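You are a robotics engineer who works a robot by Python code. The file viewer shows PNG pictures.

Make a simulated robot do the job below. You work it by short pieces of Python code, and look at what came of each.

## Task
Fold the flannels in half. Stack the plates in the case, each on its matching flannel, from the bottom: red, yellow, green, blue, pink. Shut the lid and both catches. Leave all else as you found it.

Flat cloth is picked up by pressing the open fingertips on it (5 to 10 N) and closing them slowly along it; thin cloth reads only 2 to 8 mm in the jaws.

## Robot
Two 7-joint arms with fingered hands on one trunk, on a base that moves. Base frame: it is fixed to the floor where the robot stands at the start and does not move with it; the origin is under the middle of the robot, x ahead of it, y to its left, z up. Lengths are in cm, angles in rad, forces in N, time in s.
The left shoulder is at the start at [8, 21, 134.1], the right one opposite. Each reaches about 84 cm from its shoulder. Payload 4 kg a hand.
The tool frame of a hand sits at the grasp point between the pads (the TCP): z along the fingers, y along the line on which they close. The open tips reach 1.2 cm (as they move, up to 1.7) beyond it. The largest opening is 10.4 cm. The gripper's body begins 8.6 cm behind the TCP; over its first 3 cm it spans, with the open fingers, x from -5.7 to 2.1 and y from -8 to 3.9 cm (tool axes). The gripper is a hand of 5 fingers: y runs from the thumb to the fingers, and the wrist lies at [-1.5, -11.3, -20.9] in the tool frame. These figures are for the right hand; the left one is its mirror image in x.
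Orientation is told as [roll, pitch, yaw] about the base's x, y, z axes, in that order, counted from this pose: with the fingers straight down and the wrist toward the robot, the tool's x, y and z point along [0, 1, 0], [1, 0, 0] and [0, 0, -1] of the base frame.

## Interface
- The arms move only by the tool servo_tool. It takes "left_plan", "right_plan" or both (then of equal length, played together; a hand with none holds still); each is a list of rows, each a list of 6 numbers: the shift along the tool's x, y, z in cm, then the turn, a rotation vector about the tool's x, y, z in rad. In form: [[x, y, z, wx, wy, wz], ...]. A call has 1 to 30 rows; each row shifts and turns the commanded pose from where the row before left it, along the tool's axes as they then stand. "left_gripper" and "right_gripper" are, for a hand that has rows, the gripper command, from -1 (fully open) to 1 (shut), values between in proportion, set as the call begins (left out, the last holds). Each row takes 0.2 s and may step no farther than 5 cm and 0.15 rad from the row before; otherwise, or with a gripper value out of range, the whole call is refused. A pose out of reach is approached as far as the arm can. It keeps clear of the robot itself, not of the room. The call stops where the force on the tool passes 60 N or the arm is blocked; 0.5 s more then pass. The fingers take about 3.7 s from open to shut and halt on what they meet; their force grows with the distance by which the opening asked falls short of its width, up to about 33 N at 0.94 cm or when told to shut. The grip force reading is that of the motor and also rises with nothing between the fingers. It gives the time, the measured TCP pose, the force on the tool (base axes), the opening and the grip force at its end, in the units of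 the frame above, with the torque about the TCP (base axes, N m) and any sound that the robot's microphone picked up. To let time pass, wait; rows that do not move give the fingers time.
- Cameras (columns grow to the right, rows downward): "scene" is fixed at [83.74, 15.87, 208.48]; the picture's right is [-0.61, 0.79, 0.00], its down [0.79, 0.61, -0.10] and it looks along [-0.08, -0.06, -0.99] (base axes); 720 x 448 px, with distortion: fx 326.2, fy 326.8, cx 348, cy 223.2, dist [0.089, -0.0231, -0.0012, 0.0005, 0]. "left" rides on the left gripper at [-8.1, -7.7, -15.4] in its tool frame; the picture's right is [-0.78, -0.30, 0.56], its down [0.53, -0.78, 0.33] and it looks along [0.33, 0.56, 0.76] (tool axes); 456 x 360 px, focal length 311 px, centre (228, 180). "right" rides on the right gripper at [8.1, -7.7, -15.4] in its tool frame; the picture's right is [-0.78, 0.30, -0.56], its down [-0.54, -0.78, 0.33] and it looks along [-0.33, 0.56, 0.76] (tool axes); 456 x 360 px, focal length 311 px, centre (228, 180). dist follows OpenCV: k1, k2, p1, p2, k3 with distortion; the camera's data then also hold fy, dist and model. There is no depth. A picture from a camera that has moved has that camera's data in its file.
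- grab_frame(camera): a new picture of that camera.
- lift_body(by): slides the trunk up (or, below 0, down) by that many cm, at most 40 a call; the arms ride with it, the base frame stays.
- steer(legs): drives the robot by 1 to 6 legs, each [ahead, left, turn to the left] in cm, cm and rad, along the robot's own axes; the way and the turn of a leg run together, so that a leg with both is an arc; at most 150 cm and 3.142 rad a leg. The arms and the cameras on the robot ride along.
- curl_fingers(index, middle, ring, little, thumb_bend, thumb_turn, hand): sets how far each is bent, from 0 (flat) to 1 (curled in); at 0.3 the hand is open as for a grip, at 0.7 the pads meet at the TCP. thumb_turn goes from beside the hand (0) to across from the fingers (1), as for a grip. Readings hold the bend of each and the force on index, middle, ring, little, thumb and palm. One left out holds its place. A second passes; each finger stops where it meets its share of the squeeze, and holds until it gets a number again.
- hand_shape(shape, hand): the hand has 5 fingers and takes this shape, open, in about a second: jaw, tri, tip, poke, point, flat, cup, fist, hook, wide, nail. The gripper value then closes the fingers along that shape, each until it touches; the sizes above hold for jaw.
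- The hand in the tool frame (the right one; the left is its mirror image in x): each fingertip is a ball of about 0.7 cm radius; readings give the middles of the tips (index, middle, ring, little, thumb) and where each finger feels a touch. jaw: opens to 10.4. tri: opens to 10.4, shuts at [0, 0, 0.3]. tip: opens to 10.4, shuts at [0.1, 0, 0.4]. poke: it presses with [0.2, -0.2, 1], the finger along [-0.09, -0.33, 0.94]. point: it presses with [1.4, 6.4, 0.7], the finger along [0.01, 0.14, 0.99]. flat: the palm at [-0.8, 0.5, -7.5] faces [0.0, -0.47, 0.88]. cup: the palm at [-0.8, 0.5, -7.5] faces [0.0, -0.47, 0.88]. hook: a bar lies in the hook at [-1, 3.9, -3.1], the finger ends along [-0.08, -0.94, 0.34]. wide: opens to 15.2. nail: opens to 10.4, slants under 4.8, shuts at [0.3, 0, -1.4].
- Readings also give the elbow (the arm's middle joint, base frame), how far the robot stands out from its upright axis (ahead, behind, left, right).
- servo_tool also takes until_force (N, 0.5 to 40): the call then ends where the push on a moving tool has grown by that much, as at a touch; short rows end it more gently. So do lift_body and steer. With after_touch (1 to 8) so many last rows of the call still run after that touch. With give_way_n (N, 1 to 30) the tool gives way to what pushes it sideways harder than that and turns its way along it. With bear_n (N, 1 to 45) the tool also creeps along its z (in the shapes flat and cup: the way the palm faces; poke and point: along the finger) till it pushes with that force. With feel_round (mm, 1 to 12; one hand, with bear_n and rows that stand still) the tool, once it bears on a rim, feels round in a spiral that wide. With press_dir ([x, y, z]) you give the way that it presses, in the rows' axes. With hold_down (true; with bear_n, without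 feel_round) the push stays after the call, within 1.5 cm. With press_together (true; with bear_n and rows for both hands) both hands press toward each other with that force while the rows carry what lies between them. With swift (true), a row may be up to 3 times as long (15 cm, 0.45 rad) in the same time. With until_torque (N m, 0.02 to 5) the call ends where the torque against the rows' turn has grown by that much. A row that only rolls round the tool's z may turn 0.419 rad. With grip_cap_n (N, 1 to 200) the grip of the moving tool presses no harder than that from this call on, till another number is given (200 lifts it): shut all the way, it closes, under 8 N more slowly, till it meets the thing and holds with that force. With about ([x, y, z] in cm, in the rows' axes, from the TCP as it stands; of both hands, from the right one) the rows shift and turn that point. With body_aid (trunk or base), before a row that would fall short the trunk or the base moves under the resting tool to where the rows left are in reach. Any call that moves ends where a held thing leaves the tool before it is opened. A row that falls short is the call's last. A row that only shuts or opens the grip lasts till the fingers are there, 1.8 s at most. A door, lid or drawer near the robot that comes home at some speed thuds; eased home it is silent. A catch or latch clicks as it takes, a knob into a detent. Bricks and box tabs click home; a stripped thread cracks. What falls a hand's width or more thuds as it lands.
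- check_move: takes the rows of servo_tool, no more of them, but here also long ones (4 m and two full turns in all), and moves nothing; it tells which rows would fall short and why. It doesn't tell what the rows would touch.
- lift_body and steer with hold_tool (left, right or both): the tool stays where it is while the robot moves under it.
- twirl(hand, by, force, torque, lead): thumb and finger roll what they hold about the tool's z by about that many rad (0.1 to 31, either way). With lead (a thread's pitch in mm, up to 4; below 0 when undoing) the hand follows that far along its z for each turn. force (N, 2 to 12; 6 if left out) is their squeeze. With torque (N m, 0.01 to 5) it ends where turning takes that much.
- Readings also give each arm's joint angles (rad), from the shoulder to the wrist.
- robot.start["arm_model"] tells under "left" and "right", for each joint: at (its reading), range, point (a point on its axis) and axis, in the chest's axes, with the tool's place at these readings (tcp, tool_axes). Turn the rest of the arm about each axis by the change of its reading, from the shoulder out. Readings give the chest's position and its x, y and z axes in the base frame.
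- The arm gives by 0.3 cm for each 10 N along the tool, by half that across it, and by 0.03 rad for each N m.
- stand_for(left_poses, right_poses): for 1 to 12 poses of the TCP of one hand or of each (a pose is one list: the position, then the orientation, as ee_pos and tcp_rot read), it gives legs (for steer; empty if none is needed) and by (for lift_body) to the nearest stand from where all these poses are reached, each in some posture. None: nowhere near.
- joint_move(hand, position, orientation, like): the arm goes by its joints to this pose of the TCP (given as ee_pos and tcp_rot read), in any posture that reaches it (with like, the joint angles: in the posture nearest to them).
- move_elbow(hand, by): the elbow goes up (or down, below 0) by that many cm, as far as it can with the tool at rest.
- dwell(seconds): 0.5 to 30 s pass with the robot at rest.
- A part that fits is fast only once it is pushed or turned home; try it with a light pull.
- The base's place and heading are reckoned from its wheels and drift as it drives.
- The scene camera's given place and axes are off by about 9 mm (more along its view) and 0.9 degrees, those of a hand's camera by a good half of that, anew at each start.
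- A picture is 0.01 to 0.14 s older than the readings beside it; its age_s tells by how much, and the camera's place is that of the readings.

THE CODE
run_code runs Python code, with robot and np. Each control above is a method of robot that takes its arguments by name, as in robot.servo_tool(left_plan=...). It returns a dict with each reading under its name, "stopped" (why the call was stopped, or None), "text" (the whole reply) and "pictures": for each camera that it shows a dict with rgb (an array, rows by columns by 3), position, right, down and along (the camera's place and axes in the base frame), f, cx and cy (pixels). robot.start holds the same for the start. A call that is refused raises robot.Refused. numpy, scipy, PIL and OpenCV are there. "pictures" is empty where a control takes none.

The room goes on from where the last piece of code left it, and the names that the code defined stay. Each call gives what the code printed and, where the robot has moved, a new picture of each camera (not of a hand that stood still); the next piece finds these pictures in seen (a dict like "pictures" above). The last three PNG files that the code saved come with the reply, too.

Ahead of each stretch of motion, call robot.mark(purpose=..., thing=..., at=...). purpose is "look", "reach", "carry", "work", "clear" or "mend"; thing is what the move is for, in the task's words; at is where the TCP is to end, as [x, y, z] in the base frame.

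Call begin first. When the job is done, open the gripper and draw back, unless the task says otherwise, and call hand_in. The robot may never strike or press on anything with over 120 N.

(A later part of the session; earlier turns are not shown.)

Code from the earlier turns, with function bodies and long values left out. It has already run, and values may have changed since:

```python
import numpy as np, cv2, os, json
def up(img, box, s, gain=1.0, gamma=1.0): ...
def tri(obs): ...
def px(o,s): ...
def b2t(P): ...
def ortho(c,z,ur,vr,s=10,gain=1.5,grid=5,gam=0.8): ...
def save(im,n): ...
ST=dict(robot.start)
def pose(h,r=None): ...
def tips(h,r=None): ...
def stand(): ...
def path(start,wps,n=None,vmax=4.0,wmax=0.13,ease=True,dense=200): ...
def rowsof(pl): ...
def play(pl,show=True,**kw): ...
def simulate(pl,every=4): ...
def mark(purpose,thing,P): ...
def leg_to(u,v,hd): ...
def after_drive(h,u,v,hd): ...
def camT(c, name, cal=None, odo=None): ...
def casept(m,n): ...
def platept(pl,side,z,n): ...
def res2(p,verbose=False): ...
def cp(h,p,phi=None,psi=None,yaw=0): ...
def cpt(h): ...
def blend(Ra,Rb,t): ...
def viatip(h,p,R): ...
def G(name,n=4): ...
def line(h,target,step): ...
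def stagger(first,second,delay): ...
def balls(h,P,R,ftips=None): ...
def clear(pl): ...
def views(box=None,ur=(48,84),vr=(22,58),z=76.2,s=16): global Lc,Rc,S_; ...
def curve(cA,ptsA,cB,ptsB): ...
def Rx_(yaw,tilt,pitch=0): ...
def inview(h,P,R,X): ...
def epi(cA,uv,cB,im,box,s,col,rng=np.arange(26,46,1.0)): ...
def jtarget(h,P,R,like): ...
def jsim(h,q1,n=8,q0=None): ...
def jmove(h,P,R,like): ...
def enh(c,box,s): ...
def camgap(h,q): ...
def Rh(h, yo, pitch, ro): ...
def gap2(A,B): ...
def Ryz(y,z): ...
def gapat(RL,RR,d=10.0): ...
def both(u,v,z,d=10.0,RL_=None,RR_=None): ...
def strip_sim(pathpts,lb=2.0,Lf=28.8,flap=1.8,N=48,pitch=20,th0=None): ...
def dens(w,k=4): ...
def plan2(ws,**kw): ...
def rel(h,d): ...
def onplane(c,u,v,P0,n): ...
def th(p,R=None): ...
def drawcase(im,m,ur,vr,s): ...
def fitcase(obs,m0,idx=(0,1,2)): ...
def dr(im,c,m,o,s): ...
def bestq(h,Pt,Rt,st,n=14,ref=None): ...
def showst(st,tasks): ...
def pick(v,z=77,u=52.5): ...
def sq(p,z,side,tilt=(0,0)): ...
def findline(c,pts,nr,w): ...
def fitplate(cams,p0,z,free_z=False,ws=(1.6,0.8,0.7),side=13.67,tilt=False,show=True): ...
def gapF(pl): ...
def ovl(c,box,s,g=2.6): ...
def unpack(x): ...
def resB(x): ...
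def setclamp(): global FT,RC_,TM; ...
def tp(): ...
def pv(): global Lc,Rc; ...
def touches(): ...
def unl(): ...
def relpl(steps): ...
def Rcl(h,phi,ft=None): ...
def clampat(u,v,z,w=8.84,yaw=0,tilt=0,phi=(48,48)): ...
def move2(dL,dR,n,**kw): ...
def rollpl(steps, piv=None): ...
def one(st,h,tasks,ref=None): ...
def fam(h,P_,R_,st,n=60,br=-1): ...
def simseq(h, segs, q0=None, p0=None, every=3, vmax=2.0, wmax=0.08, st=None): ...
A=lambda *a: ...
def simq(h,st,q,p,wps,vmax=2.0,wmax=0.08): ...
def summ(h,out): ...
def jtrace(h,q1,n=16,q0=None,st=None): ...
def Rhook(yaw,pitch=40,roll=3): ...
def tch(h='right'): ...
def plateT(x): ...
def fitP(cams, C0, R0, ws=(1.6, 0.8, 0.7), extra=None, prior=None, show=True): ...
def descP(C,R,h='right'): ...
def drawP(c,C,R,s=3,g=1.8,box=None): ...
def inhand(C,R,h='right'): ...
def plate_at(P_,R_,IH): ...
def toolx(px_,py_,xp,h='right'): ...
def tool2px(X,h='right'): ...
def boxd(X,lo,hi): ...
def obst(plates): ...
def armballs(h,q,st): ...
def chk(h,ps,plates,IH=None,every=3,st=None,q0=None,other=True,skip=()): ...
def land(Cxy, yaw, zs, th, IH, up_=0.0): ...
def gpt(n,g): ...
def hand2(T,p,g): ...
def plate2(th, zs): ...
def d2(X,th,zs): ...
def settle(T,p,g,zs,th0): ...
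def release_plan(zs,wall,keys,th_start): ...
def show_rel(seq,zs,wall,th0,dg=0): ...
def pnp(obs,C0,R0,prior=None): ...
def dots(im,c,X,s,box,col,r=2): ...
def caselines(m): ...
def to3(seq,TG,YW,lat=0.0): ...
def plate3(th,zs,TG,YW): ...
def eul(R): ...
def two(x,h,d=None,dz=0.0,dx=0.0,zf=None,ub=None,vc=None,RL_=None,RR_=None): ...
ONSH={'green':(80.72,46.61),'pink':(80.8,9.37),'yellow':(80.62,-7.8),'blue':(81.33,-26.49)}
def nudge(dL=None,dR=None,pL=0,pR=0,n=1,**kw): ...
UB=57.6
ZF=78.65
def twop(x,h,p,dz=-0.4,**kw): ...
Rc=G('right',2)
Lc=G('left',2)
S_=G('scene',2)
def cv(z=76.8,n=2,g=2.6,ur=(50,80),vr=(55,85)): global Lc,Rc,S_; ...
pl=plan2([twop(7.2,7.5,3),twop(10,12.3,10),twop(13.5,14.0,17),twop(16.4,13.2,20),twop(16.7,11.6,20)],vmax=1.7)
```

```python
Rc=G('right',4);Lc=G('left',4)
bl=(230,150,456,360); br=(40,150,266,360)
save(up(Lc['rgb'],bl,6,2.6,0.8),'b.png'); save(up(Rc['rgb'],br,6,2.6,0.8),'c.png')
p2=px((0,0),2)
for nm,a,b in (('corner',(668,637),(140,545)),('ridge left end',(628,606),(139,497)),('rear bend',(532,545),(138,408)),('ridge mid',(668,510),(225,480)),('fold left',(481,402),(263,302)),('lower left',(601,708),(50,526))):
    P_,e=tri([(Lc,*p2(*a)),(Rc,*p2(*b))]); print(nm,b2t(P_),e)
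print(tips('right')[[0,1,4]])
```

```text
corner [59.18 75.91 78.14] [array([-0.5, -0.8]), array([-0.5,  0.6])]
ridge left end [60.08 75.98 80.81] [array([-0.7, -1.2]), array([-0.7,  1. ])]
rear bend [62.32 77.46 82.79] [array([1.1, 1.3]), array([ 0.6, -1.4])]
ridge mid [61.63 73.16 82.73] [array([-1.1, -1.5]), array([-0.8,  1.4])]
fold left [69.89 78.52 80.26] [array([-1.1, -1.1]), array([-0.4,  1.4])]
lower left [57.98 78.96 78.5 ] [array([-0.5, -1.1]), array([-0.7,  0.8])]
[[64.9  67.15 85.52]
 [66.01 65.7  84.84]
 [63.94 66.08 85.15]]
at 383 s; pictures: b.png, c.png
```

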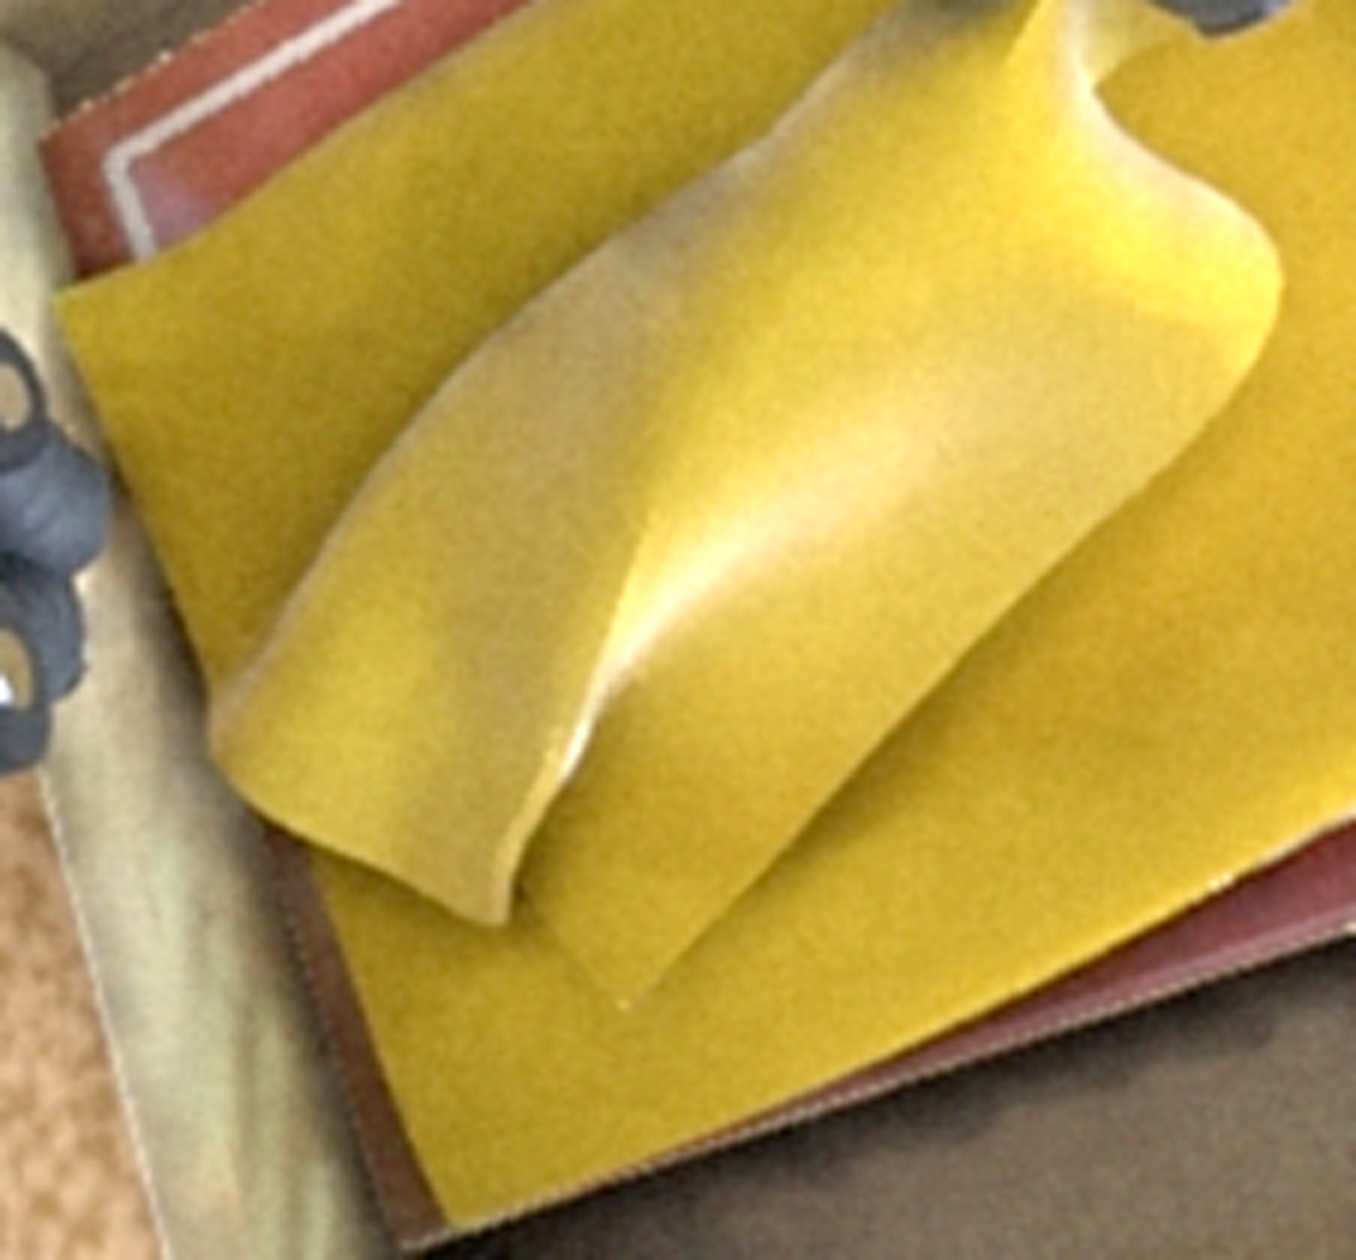

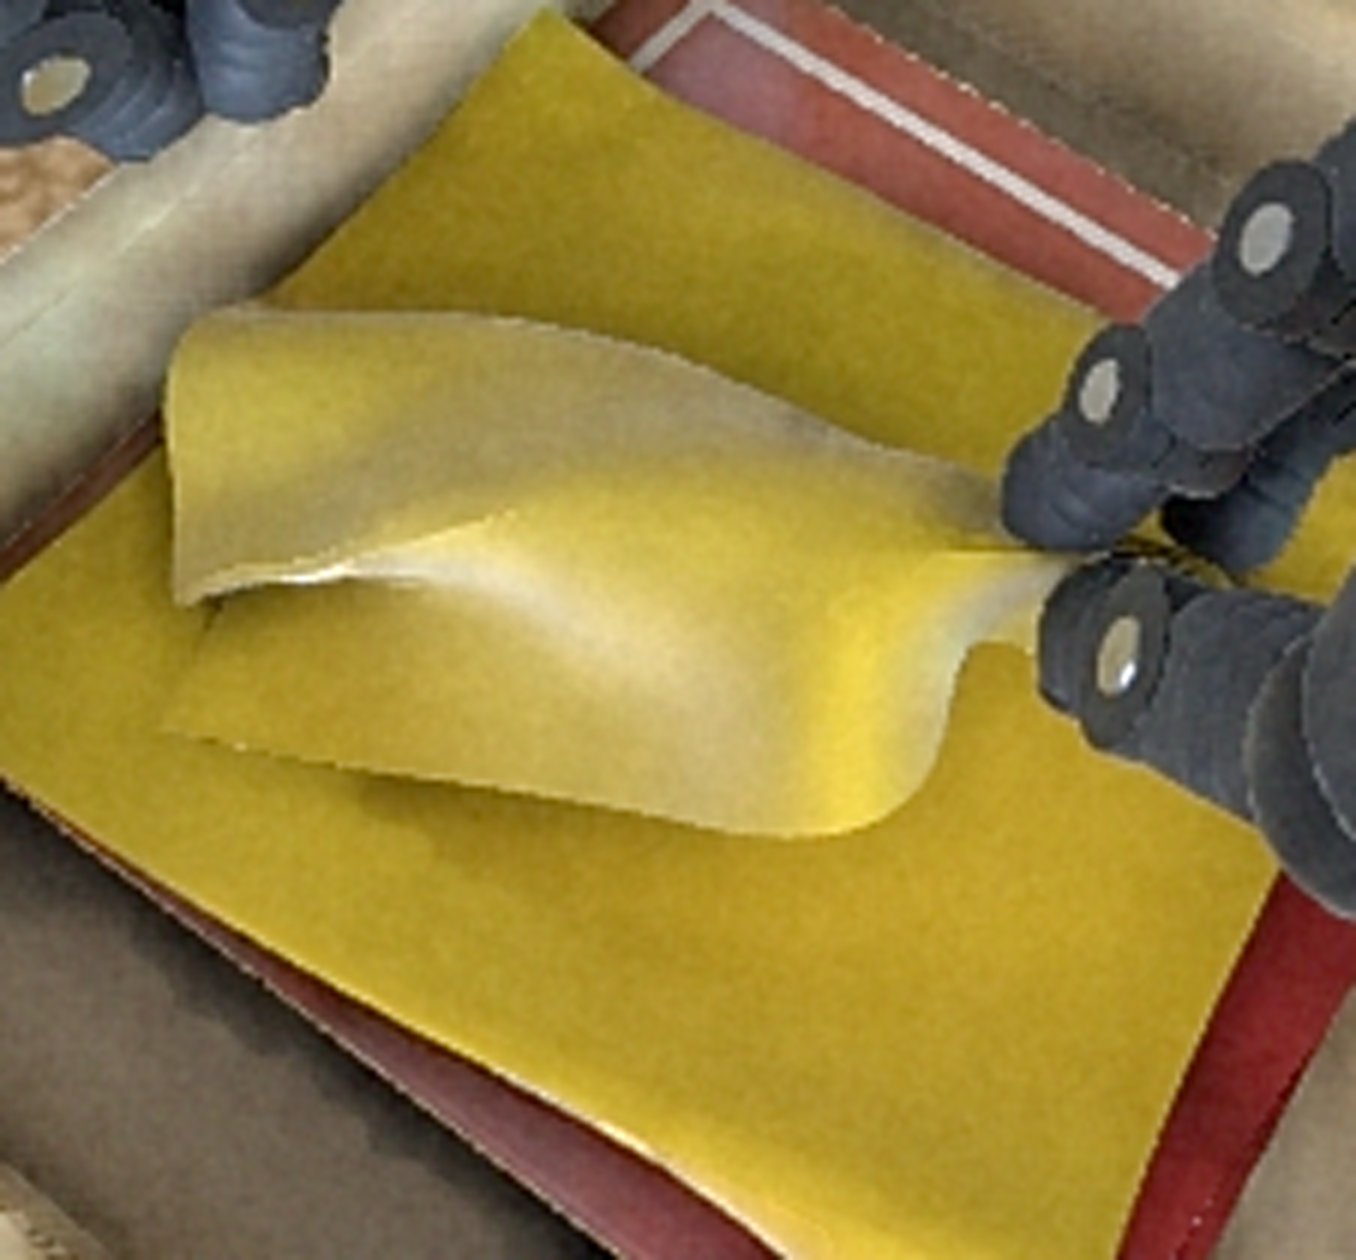

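```python
PLk=A(63.3,74.7,81.7); RLk=Rh('left',2,0,11)
pl_=path(pose('left'),[(A(63.6,75.4,86.6),RLk),(PLk+[0,0,3.5],RLk),(PLk,RLk)],n=13,vmax=1.2)
pl={'left':pl_}; print(clear(pl)); chk('left',pl_,ONSH,None,every=30,other=False)
mark('mend','yellow flannel',PLk)
if clear(pl).min()>0.2:
    r=play(pl,left_gripper=0.0); print(tips('left')[[0,1,4]])
    Rc=G('right',2);Lc=G('left',2)
    save(up(Lc['rgb'],(0,0,456,360),3,2.6,0.75),'b.png'); save(up(Rc['rgb'],(0,0,456,360),3,2.6,0.75),'c.png')
```

```text
[1.7 1.6 1.6 1.7 2.2 1.8 1.5 1.6 1.8 2.  2.3 2.6 2.8]
 0 [64.6 77.9 86. ] q [ 0.8  0.4 -0.5  1.5  0.5 -1.2 -0.4] dq0.02  hand 3.5 cL#8 
12 [63.3 74.7 81.7] q [ 0.8  0.3 -0.5  1.4  0.6 -1.2 -0.5] dq0.01  hand 3.1 cL#8 
t 386.4 stopped None stand [ 16.81  39.08   8.35 125.16]
  | left joints allow a turn about the tool's z of: [1.92, -3.142]
  | stops so far: 2, the hardest at 64 N
  left tcp [63.3  74.77 81.73] F [ 1.12 -3.42 -0.1 ] gap 5.15 ff [0.0, 0.1, 0.1, 0.1, 0.0, 0.1] el [25.31 67.59 96.1 ] q [ 0.82  0.32 -0.5   1.43  0.61 -1.21 -0.48]
[[66.54 73.69 81.49]
 [66.64 75.48 81.21]
 [59.92 74.84 81.41]]
at 386 s; pictures: scene, left, b.png, c.png
```

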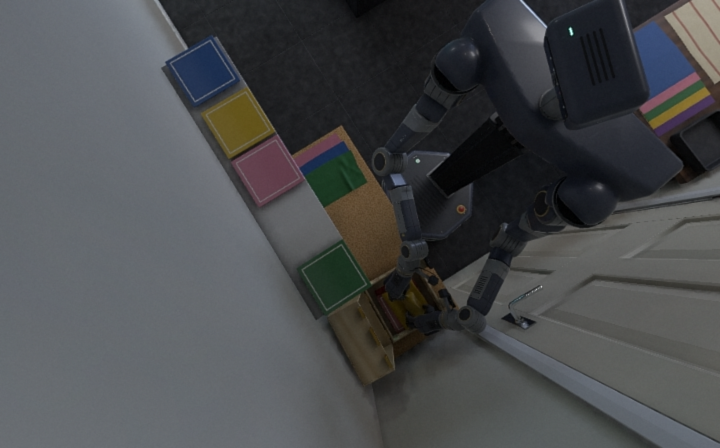

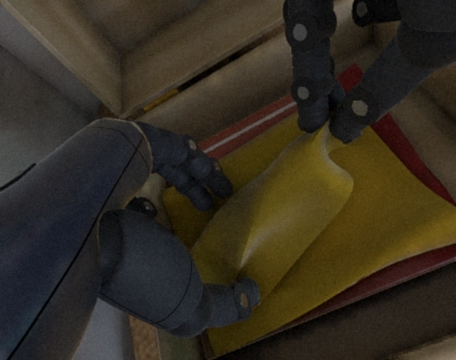

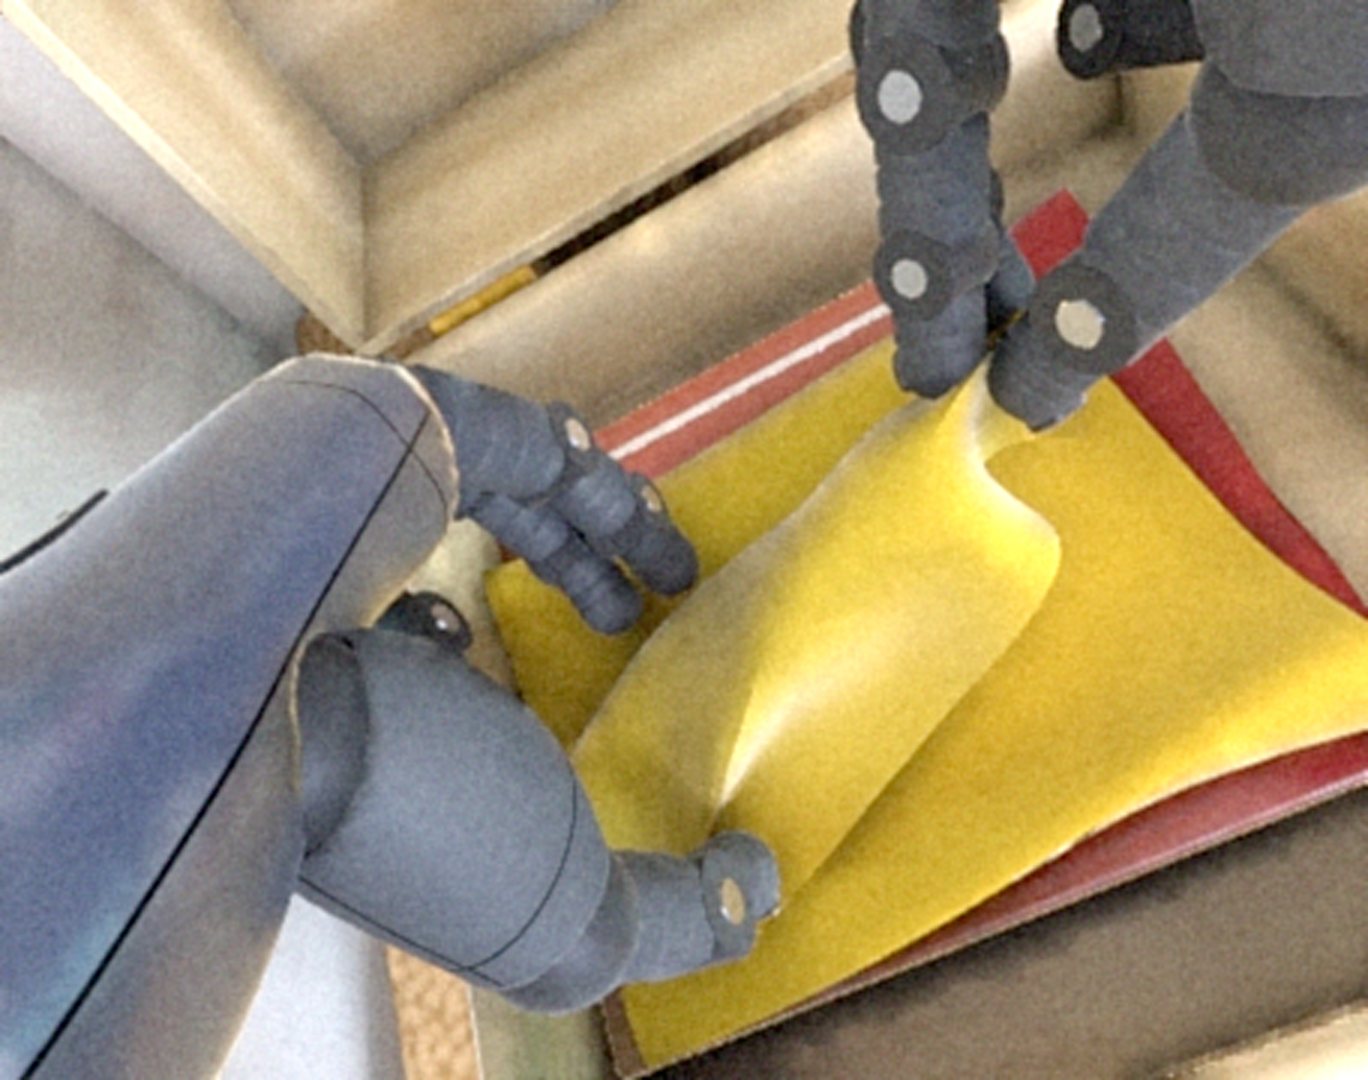

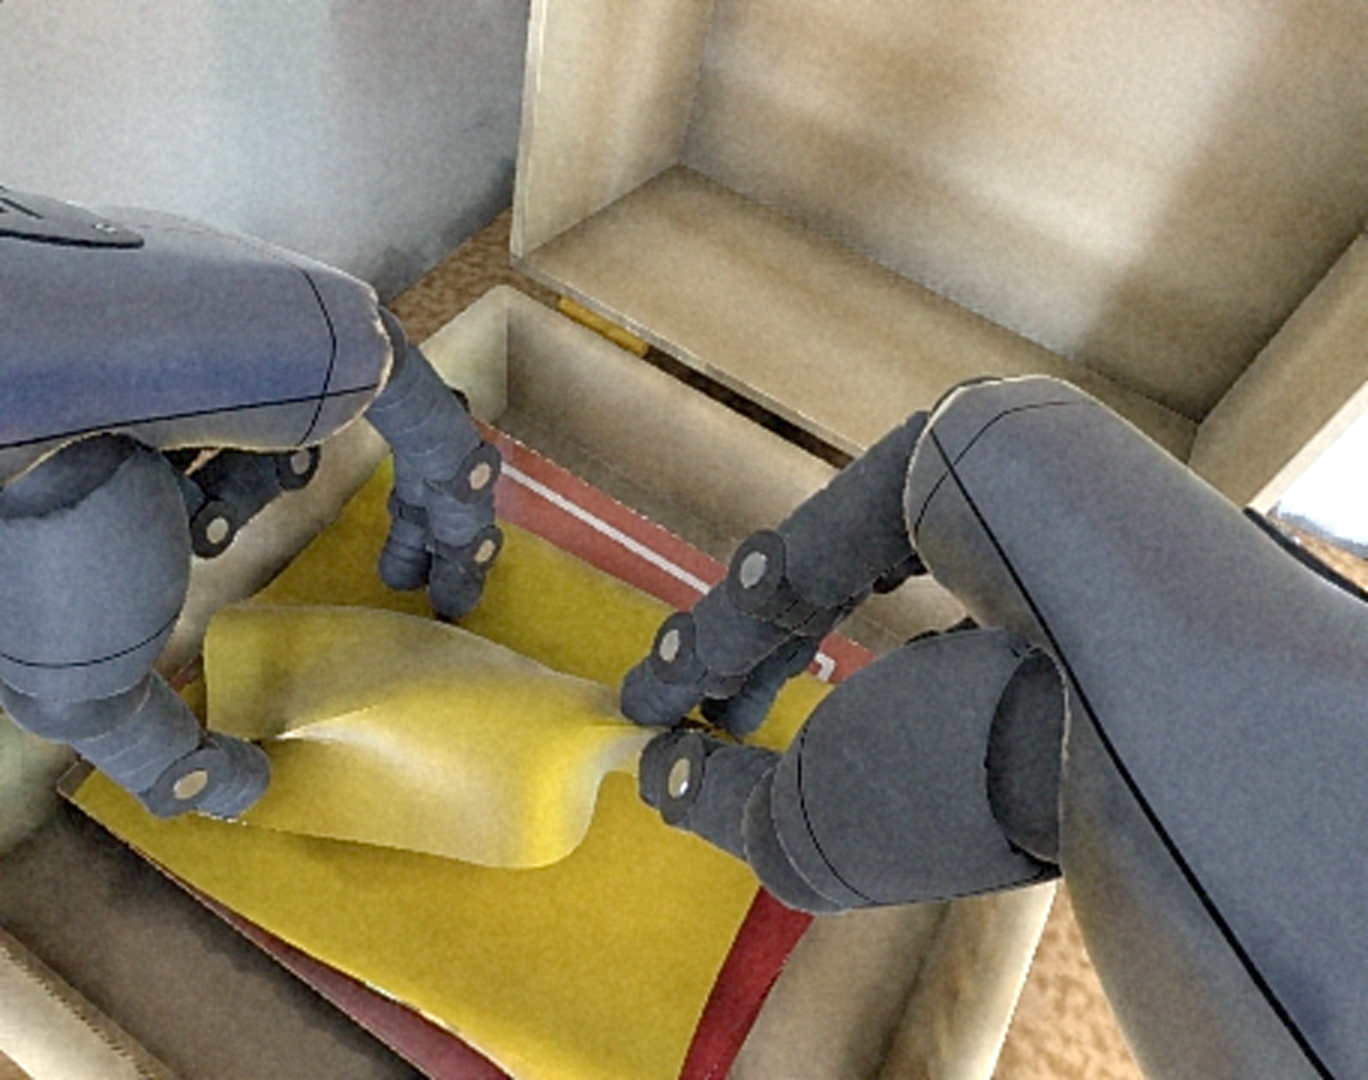

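```python
P_,R_=pose('left')
r=play({'left':[(P_+[0,0,-z],R_) for z in (0.4,0.7,0.7,0.7,0.7,0.7,0.7,0.7,0.7,0.7,0.7)]},left_gripper=1.0,grip_cap_n=16)
print(tips('left')[[0,1,4]],ST['left_finger_force'])
Rc=G('right',2);Lc=G('left',2)
save(up(Lc['rgb'],(0,0,456,360),3,2.6,0.75),'b.png'); save(up(Rc['rgb'],(0,0,456,360),3,2.6,0.75),'c.png')
```

```text
t 389.0 stopped None stand [ 16.81  39.08   8.35 125.16]
  | left joints allow a turn about the tool's z of: [1.745, -3.142]
  | stops so far: 2, the hardest at 64 N
  left tcp [63.29 74.72 81.06] F [ 0.36 -1.89 -0.1 ] gap 0.0 ff [0.0, 0.0, 0.0, 0.1, 0.1, 0.0] el [25.25 67.46 96.1 ] q [ 0.81  0.31 -0.5   1.41  0.62 -1.19 -0.5 ]
[[63.51 73.83 80.85]
 [63.36 75.6  80.46]
 [62.45 74.64 80.73]] 16.3
at 389 s; pictures: scene, left, b.png, c.png
```

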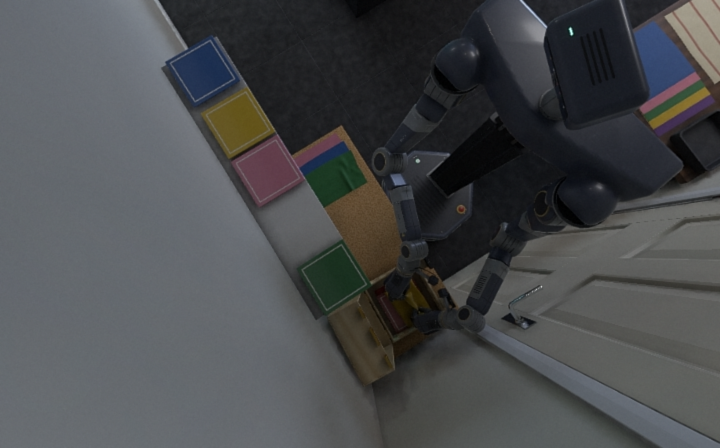

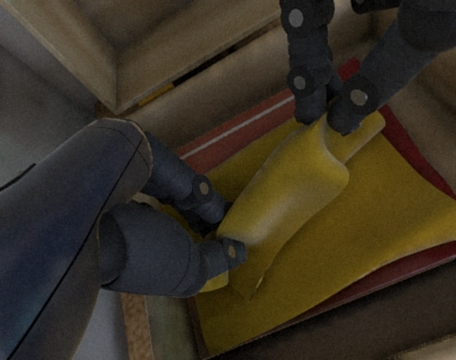

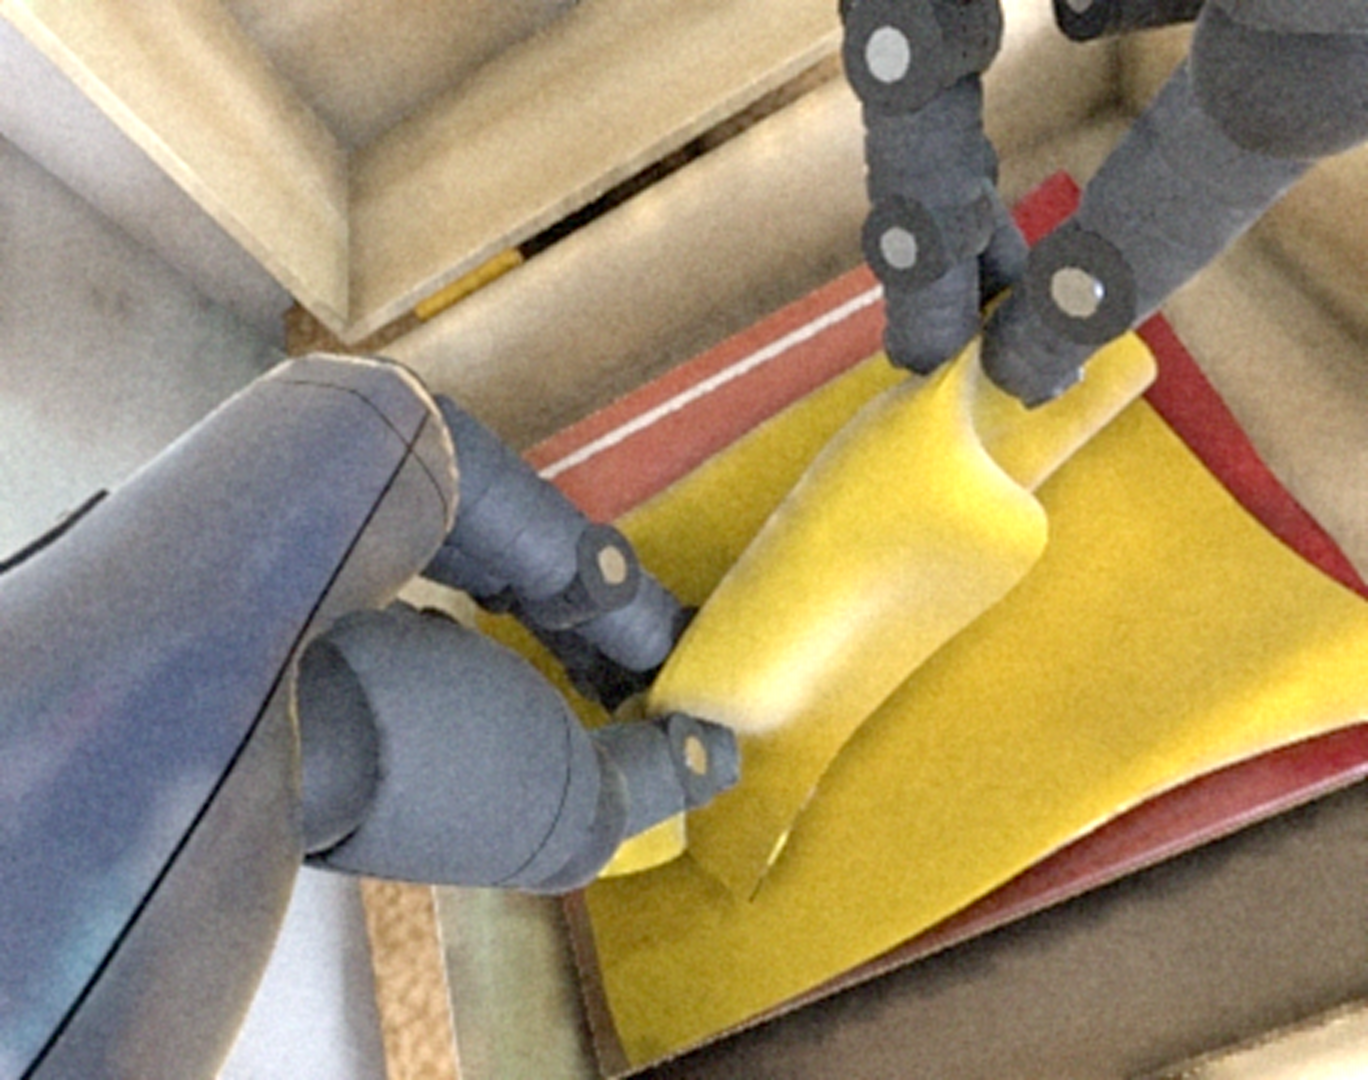

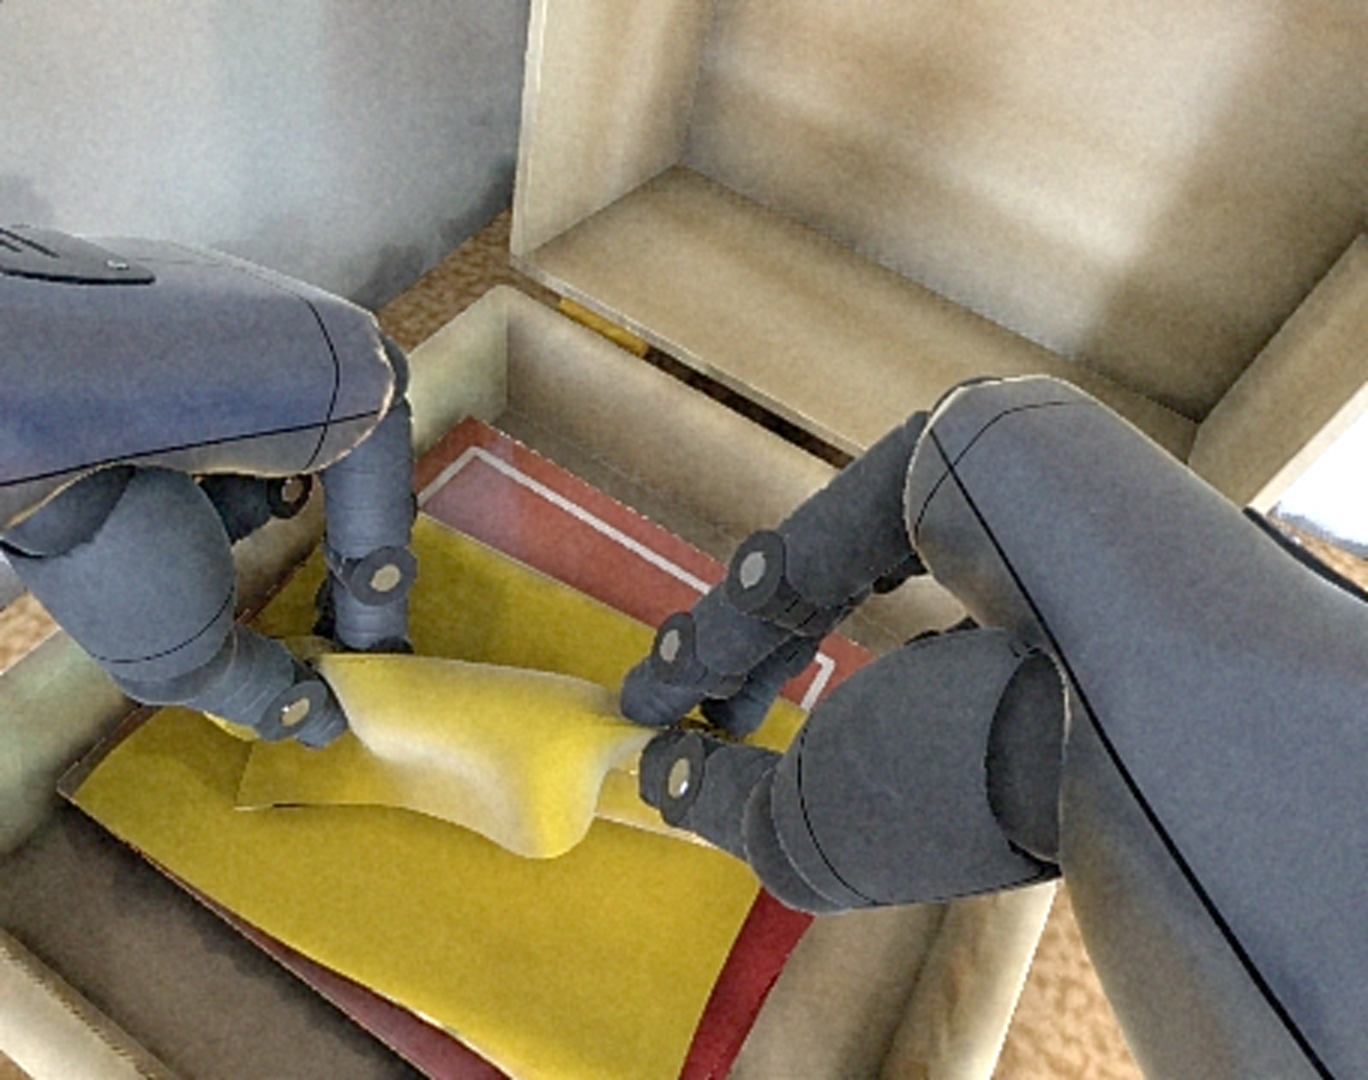

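```python
def lr(xl,hl,xr,hr,pl_,pr_,vl=74.7,vr=66.2): return (A(UB+xl,vl,ZF+hl),Rh('left',2,pl_,11)),(A(UB+xr,vr,ZF+hr),Rh('right',12,pr_,26))
pl=plan2([lr(7.6,5.2,8.6,11.2,6,8),lr(10.2,6.8,11,13.6,12,14),lr(12.8,7.2,13,14.2,18,20)],vmax=1.6); print(clear(pl))
chk('left',pl['left'],ONSH,None,every=30,other=False); chk('right',pl['right'],ONSH,None,every=30,other=False)
if clear(pl).min()>0.3:
    r=play(pl)
    cv(78.9); save(ortho(S_,78.9,(52,82),(55,85),30,2.6),'a.png')
```

```text
[3.2 3.3 3.6 3.9 4.3 4.8 5.2 5.3 5.3]
 0 [63.5 74.7 81.5] q [ 0.8  0.3 -0.5  1.4  0.6 -1.2 -0.5] dq0.02  hand 3.1 cL#8 
 8 [70.4 74.7 85.9] q [ 0.7  0.4 -0.5  1.3  0.8 -0.9 -0.6] dq0.02  hand 2.9 side#2 
 0 [64.8 66.2 86. ] q [-0.2  0.7 -1.   1.1  0.1 -0.9  1.3] dq0.01  hand 6.5 lidlo#6 
 8 [70.6 66.2 92.9] q [-0.2  0.8 -1.   1.2 -0.2 -0.8  1.4] dq0.03  hand 3.3 lidmid#6 
t 391.7 stopped None stand [ 16.81  39.08   8.35 125.16]
  | left joints allow a turn about the tool's z of: [2.269, -3.491]
  | right joints allow a turn about the tool's z of: [1.92, -2.269]
  | stops so far: 2, the hardest at 64 N
  left tcp [70.43 74.6  86.03] F [ 2.9  -6.61  3.4 ] gap 0.0 ff [0.0, 0.1, 0.1, 0.0, 0.1, 0.0] el [26.49 68.14 96.4 ] q [ 0.75  0.35 -0.46  1.37  0.84 -0.95 -0.63]
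  right tcp [70.52 66.32 92.77] F [ 0.01  5.31 -4.7 ] gap 0.04 ff [0.1, 0.0, 0.0, 0.1, 0.1, 0.0] el [ 46.9   23.98 102.4 ] q [-0.18  0.74 -0.99  1.19 -0.16 -0.81  1.38]
at 392 s; pictures: scene, right, left, b.png, a.png
```

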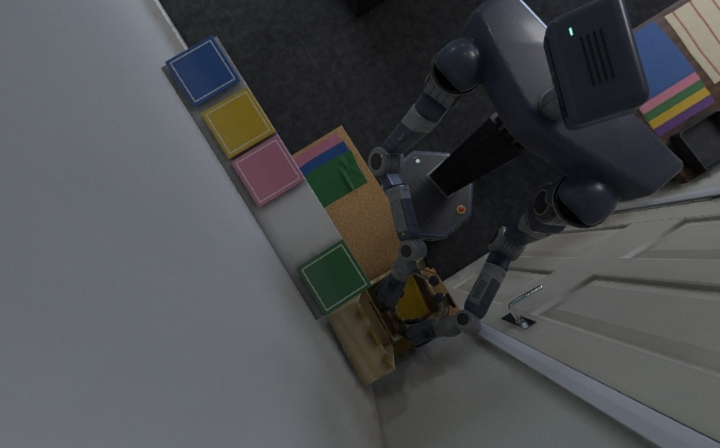

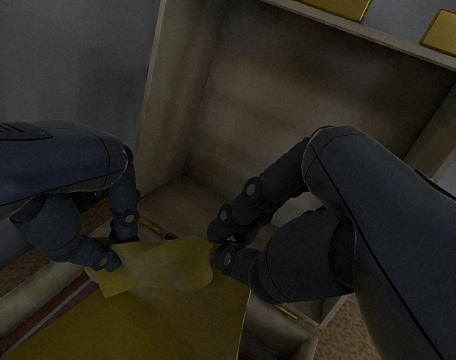

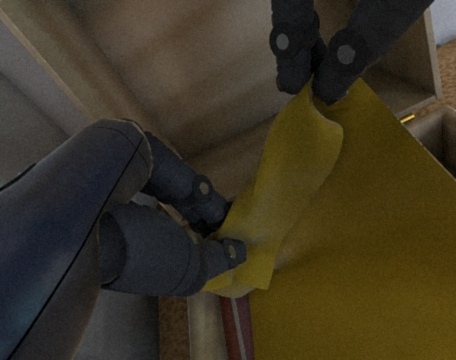

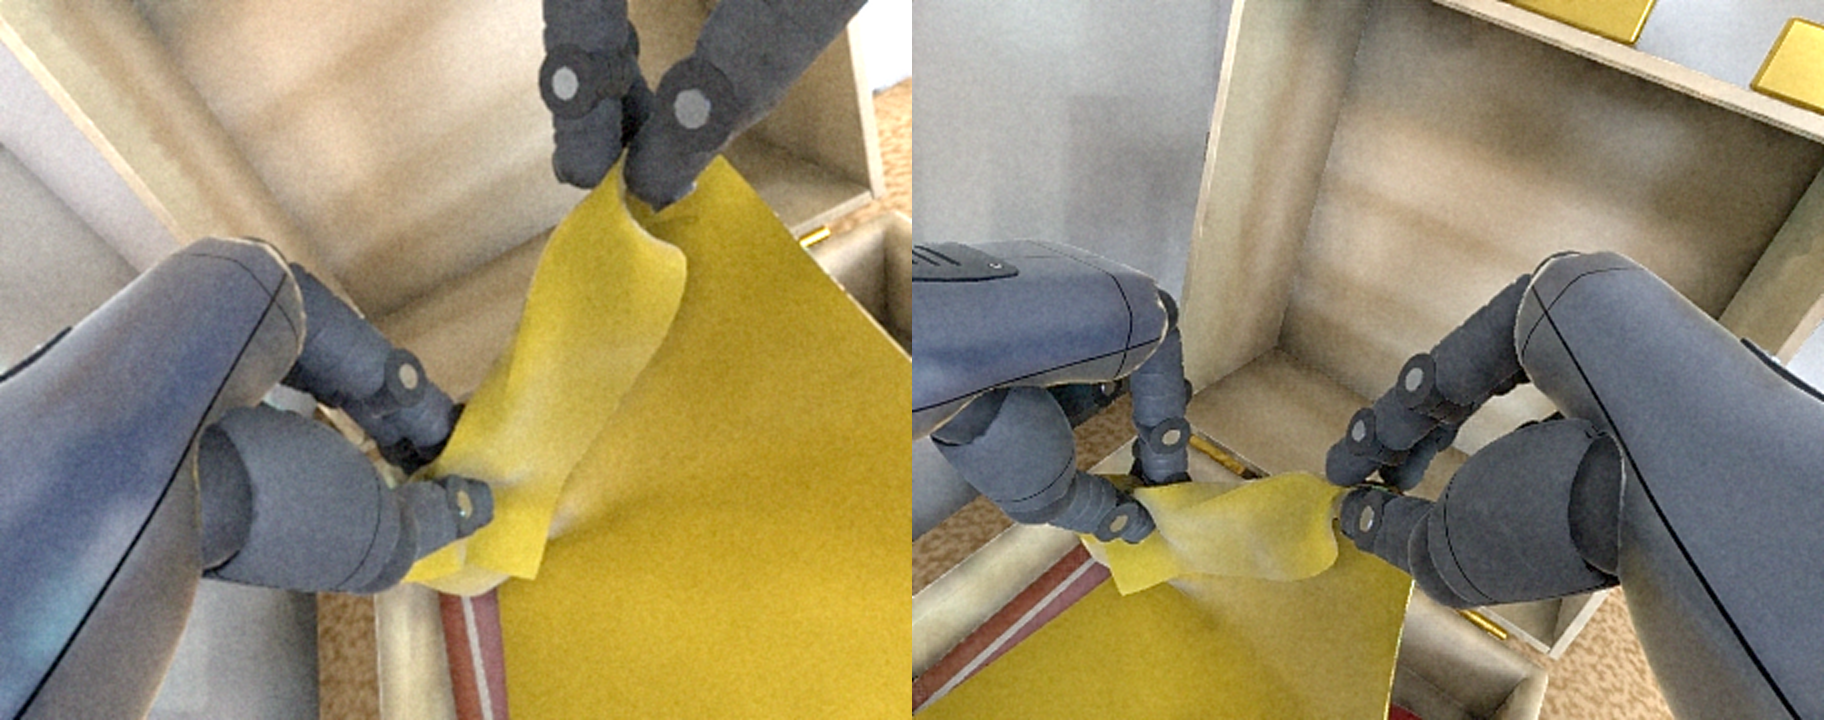

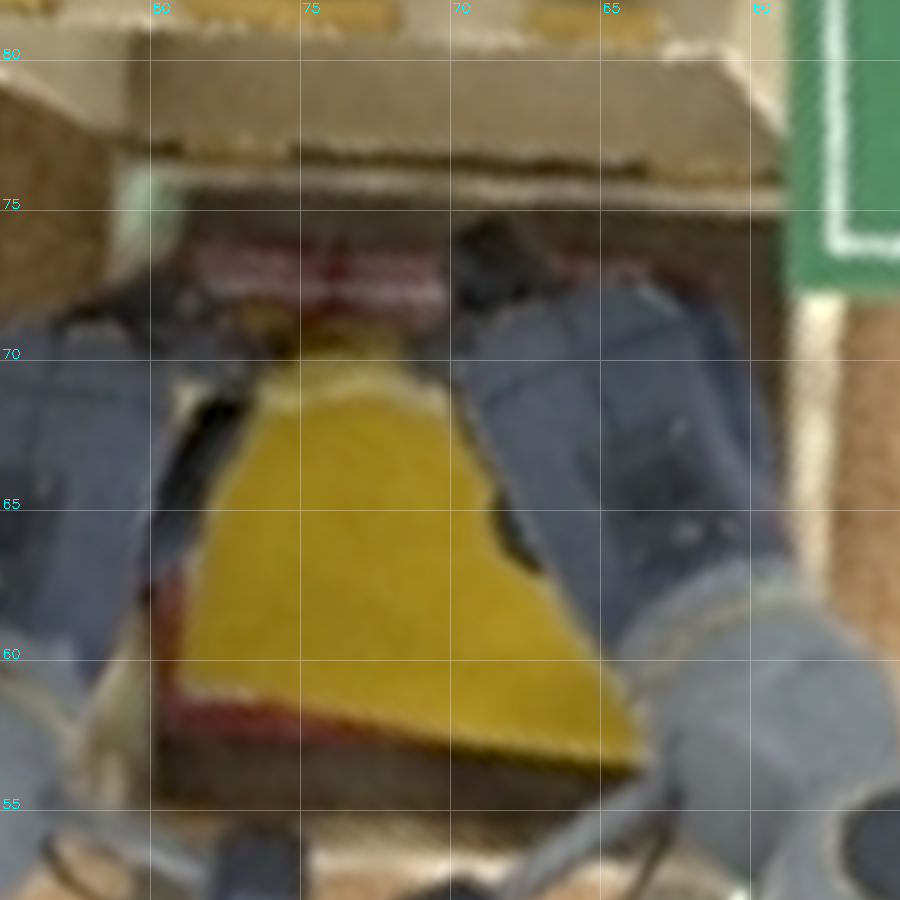

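```python
Rc=G('right',4);Lc=G('left',4)
save(np.hstack([ortho(c,78.9,(56,86),(54,84),22,2.6) for c in (Lc,Rc)]),'a.png')
save(up(Lc['rgb'],(156,40,456,360),4,2.6,0.75),'b.png'); save(up(Rc['rgb'],(0,180,300,360),4.5,2.6,0.75),'c.png')
print(tips('left')[[0,1,4]],tips('right')[[0,1,4]],b2t(Lc['position']),b2t(Rc['position']))
```

```text
[[70.53 73.55 85.92]
 [70.79 75.23 85.48]
 [69.63 74.44 85.39]] [[70.61 67.32 92.88]
 [71.89 65.89 92.5 ]
 [69.82 66.27 92.19]] [57.49 69.76 99.76] [ 57.06  64.23 106.95]
at 392 s; pictures: a.png, b.png, c.png
```

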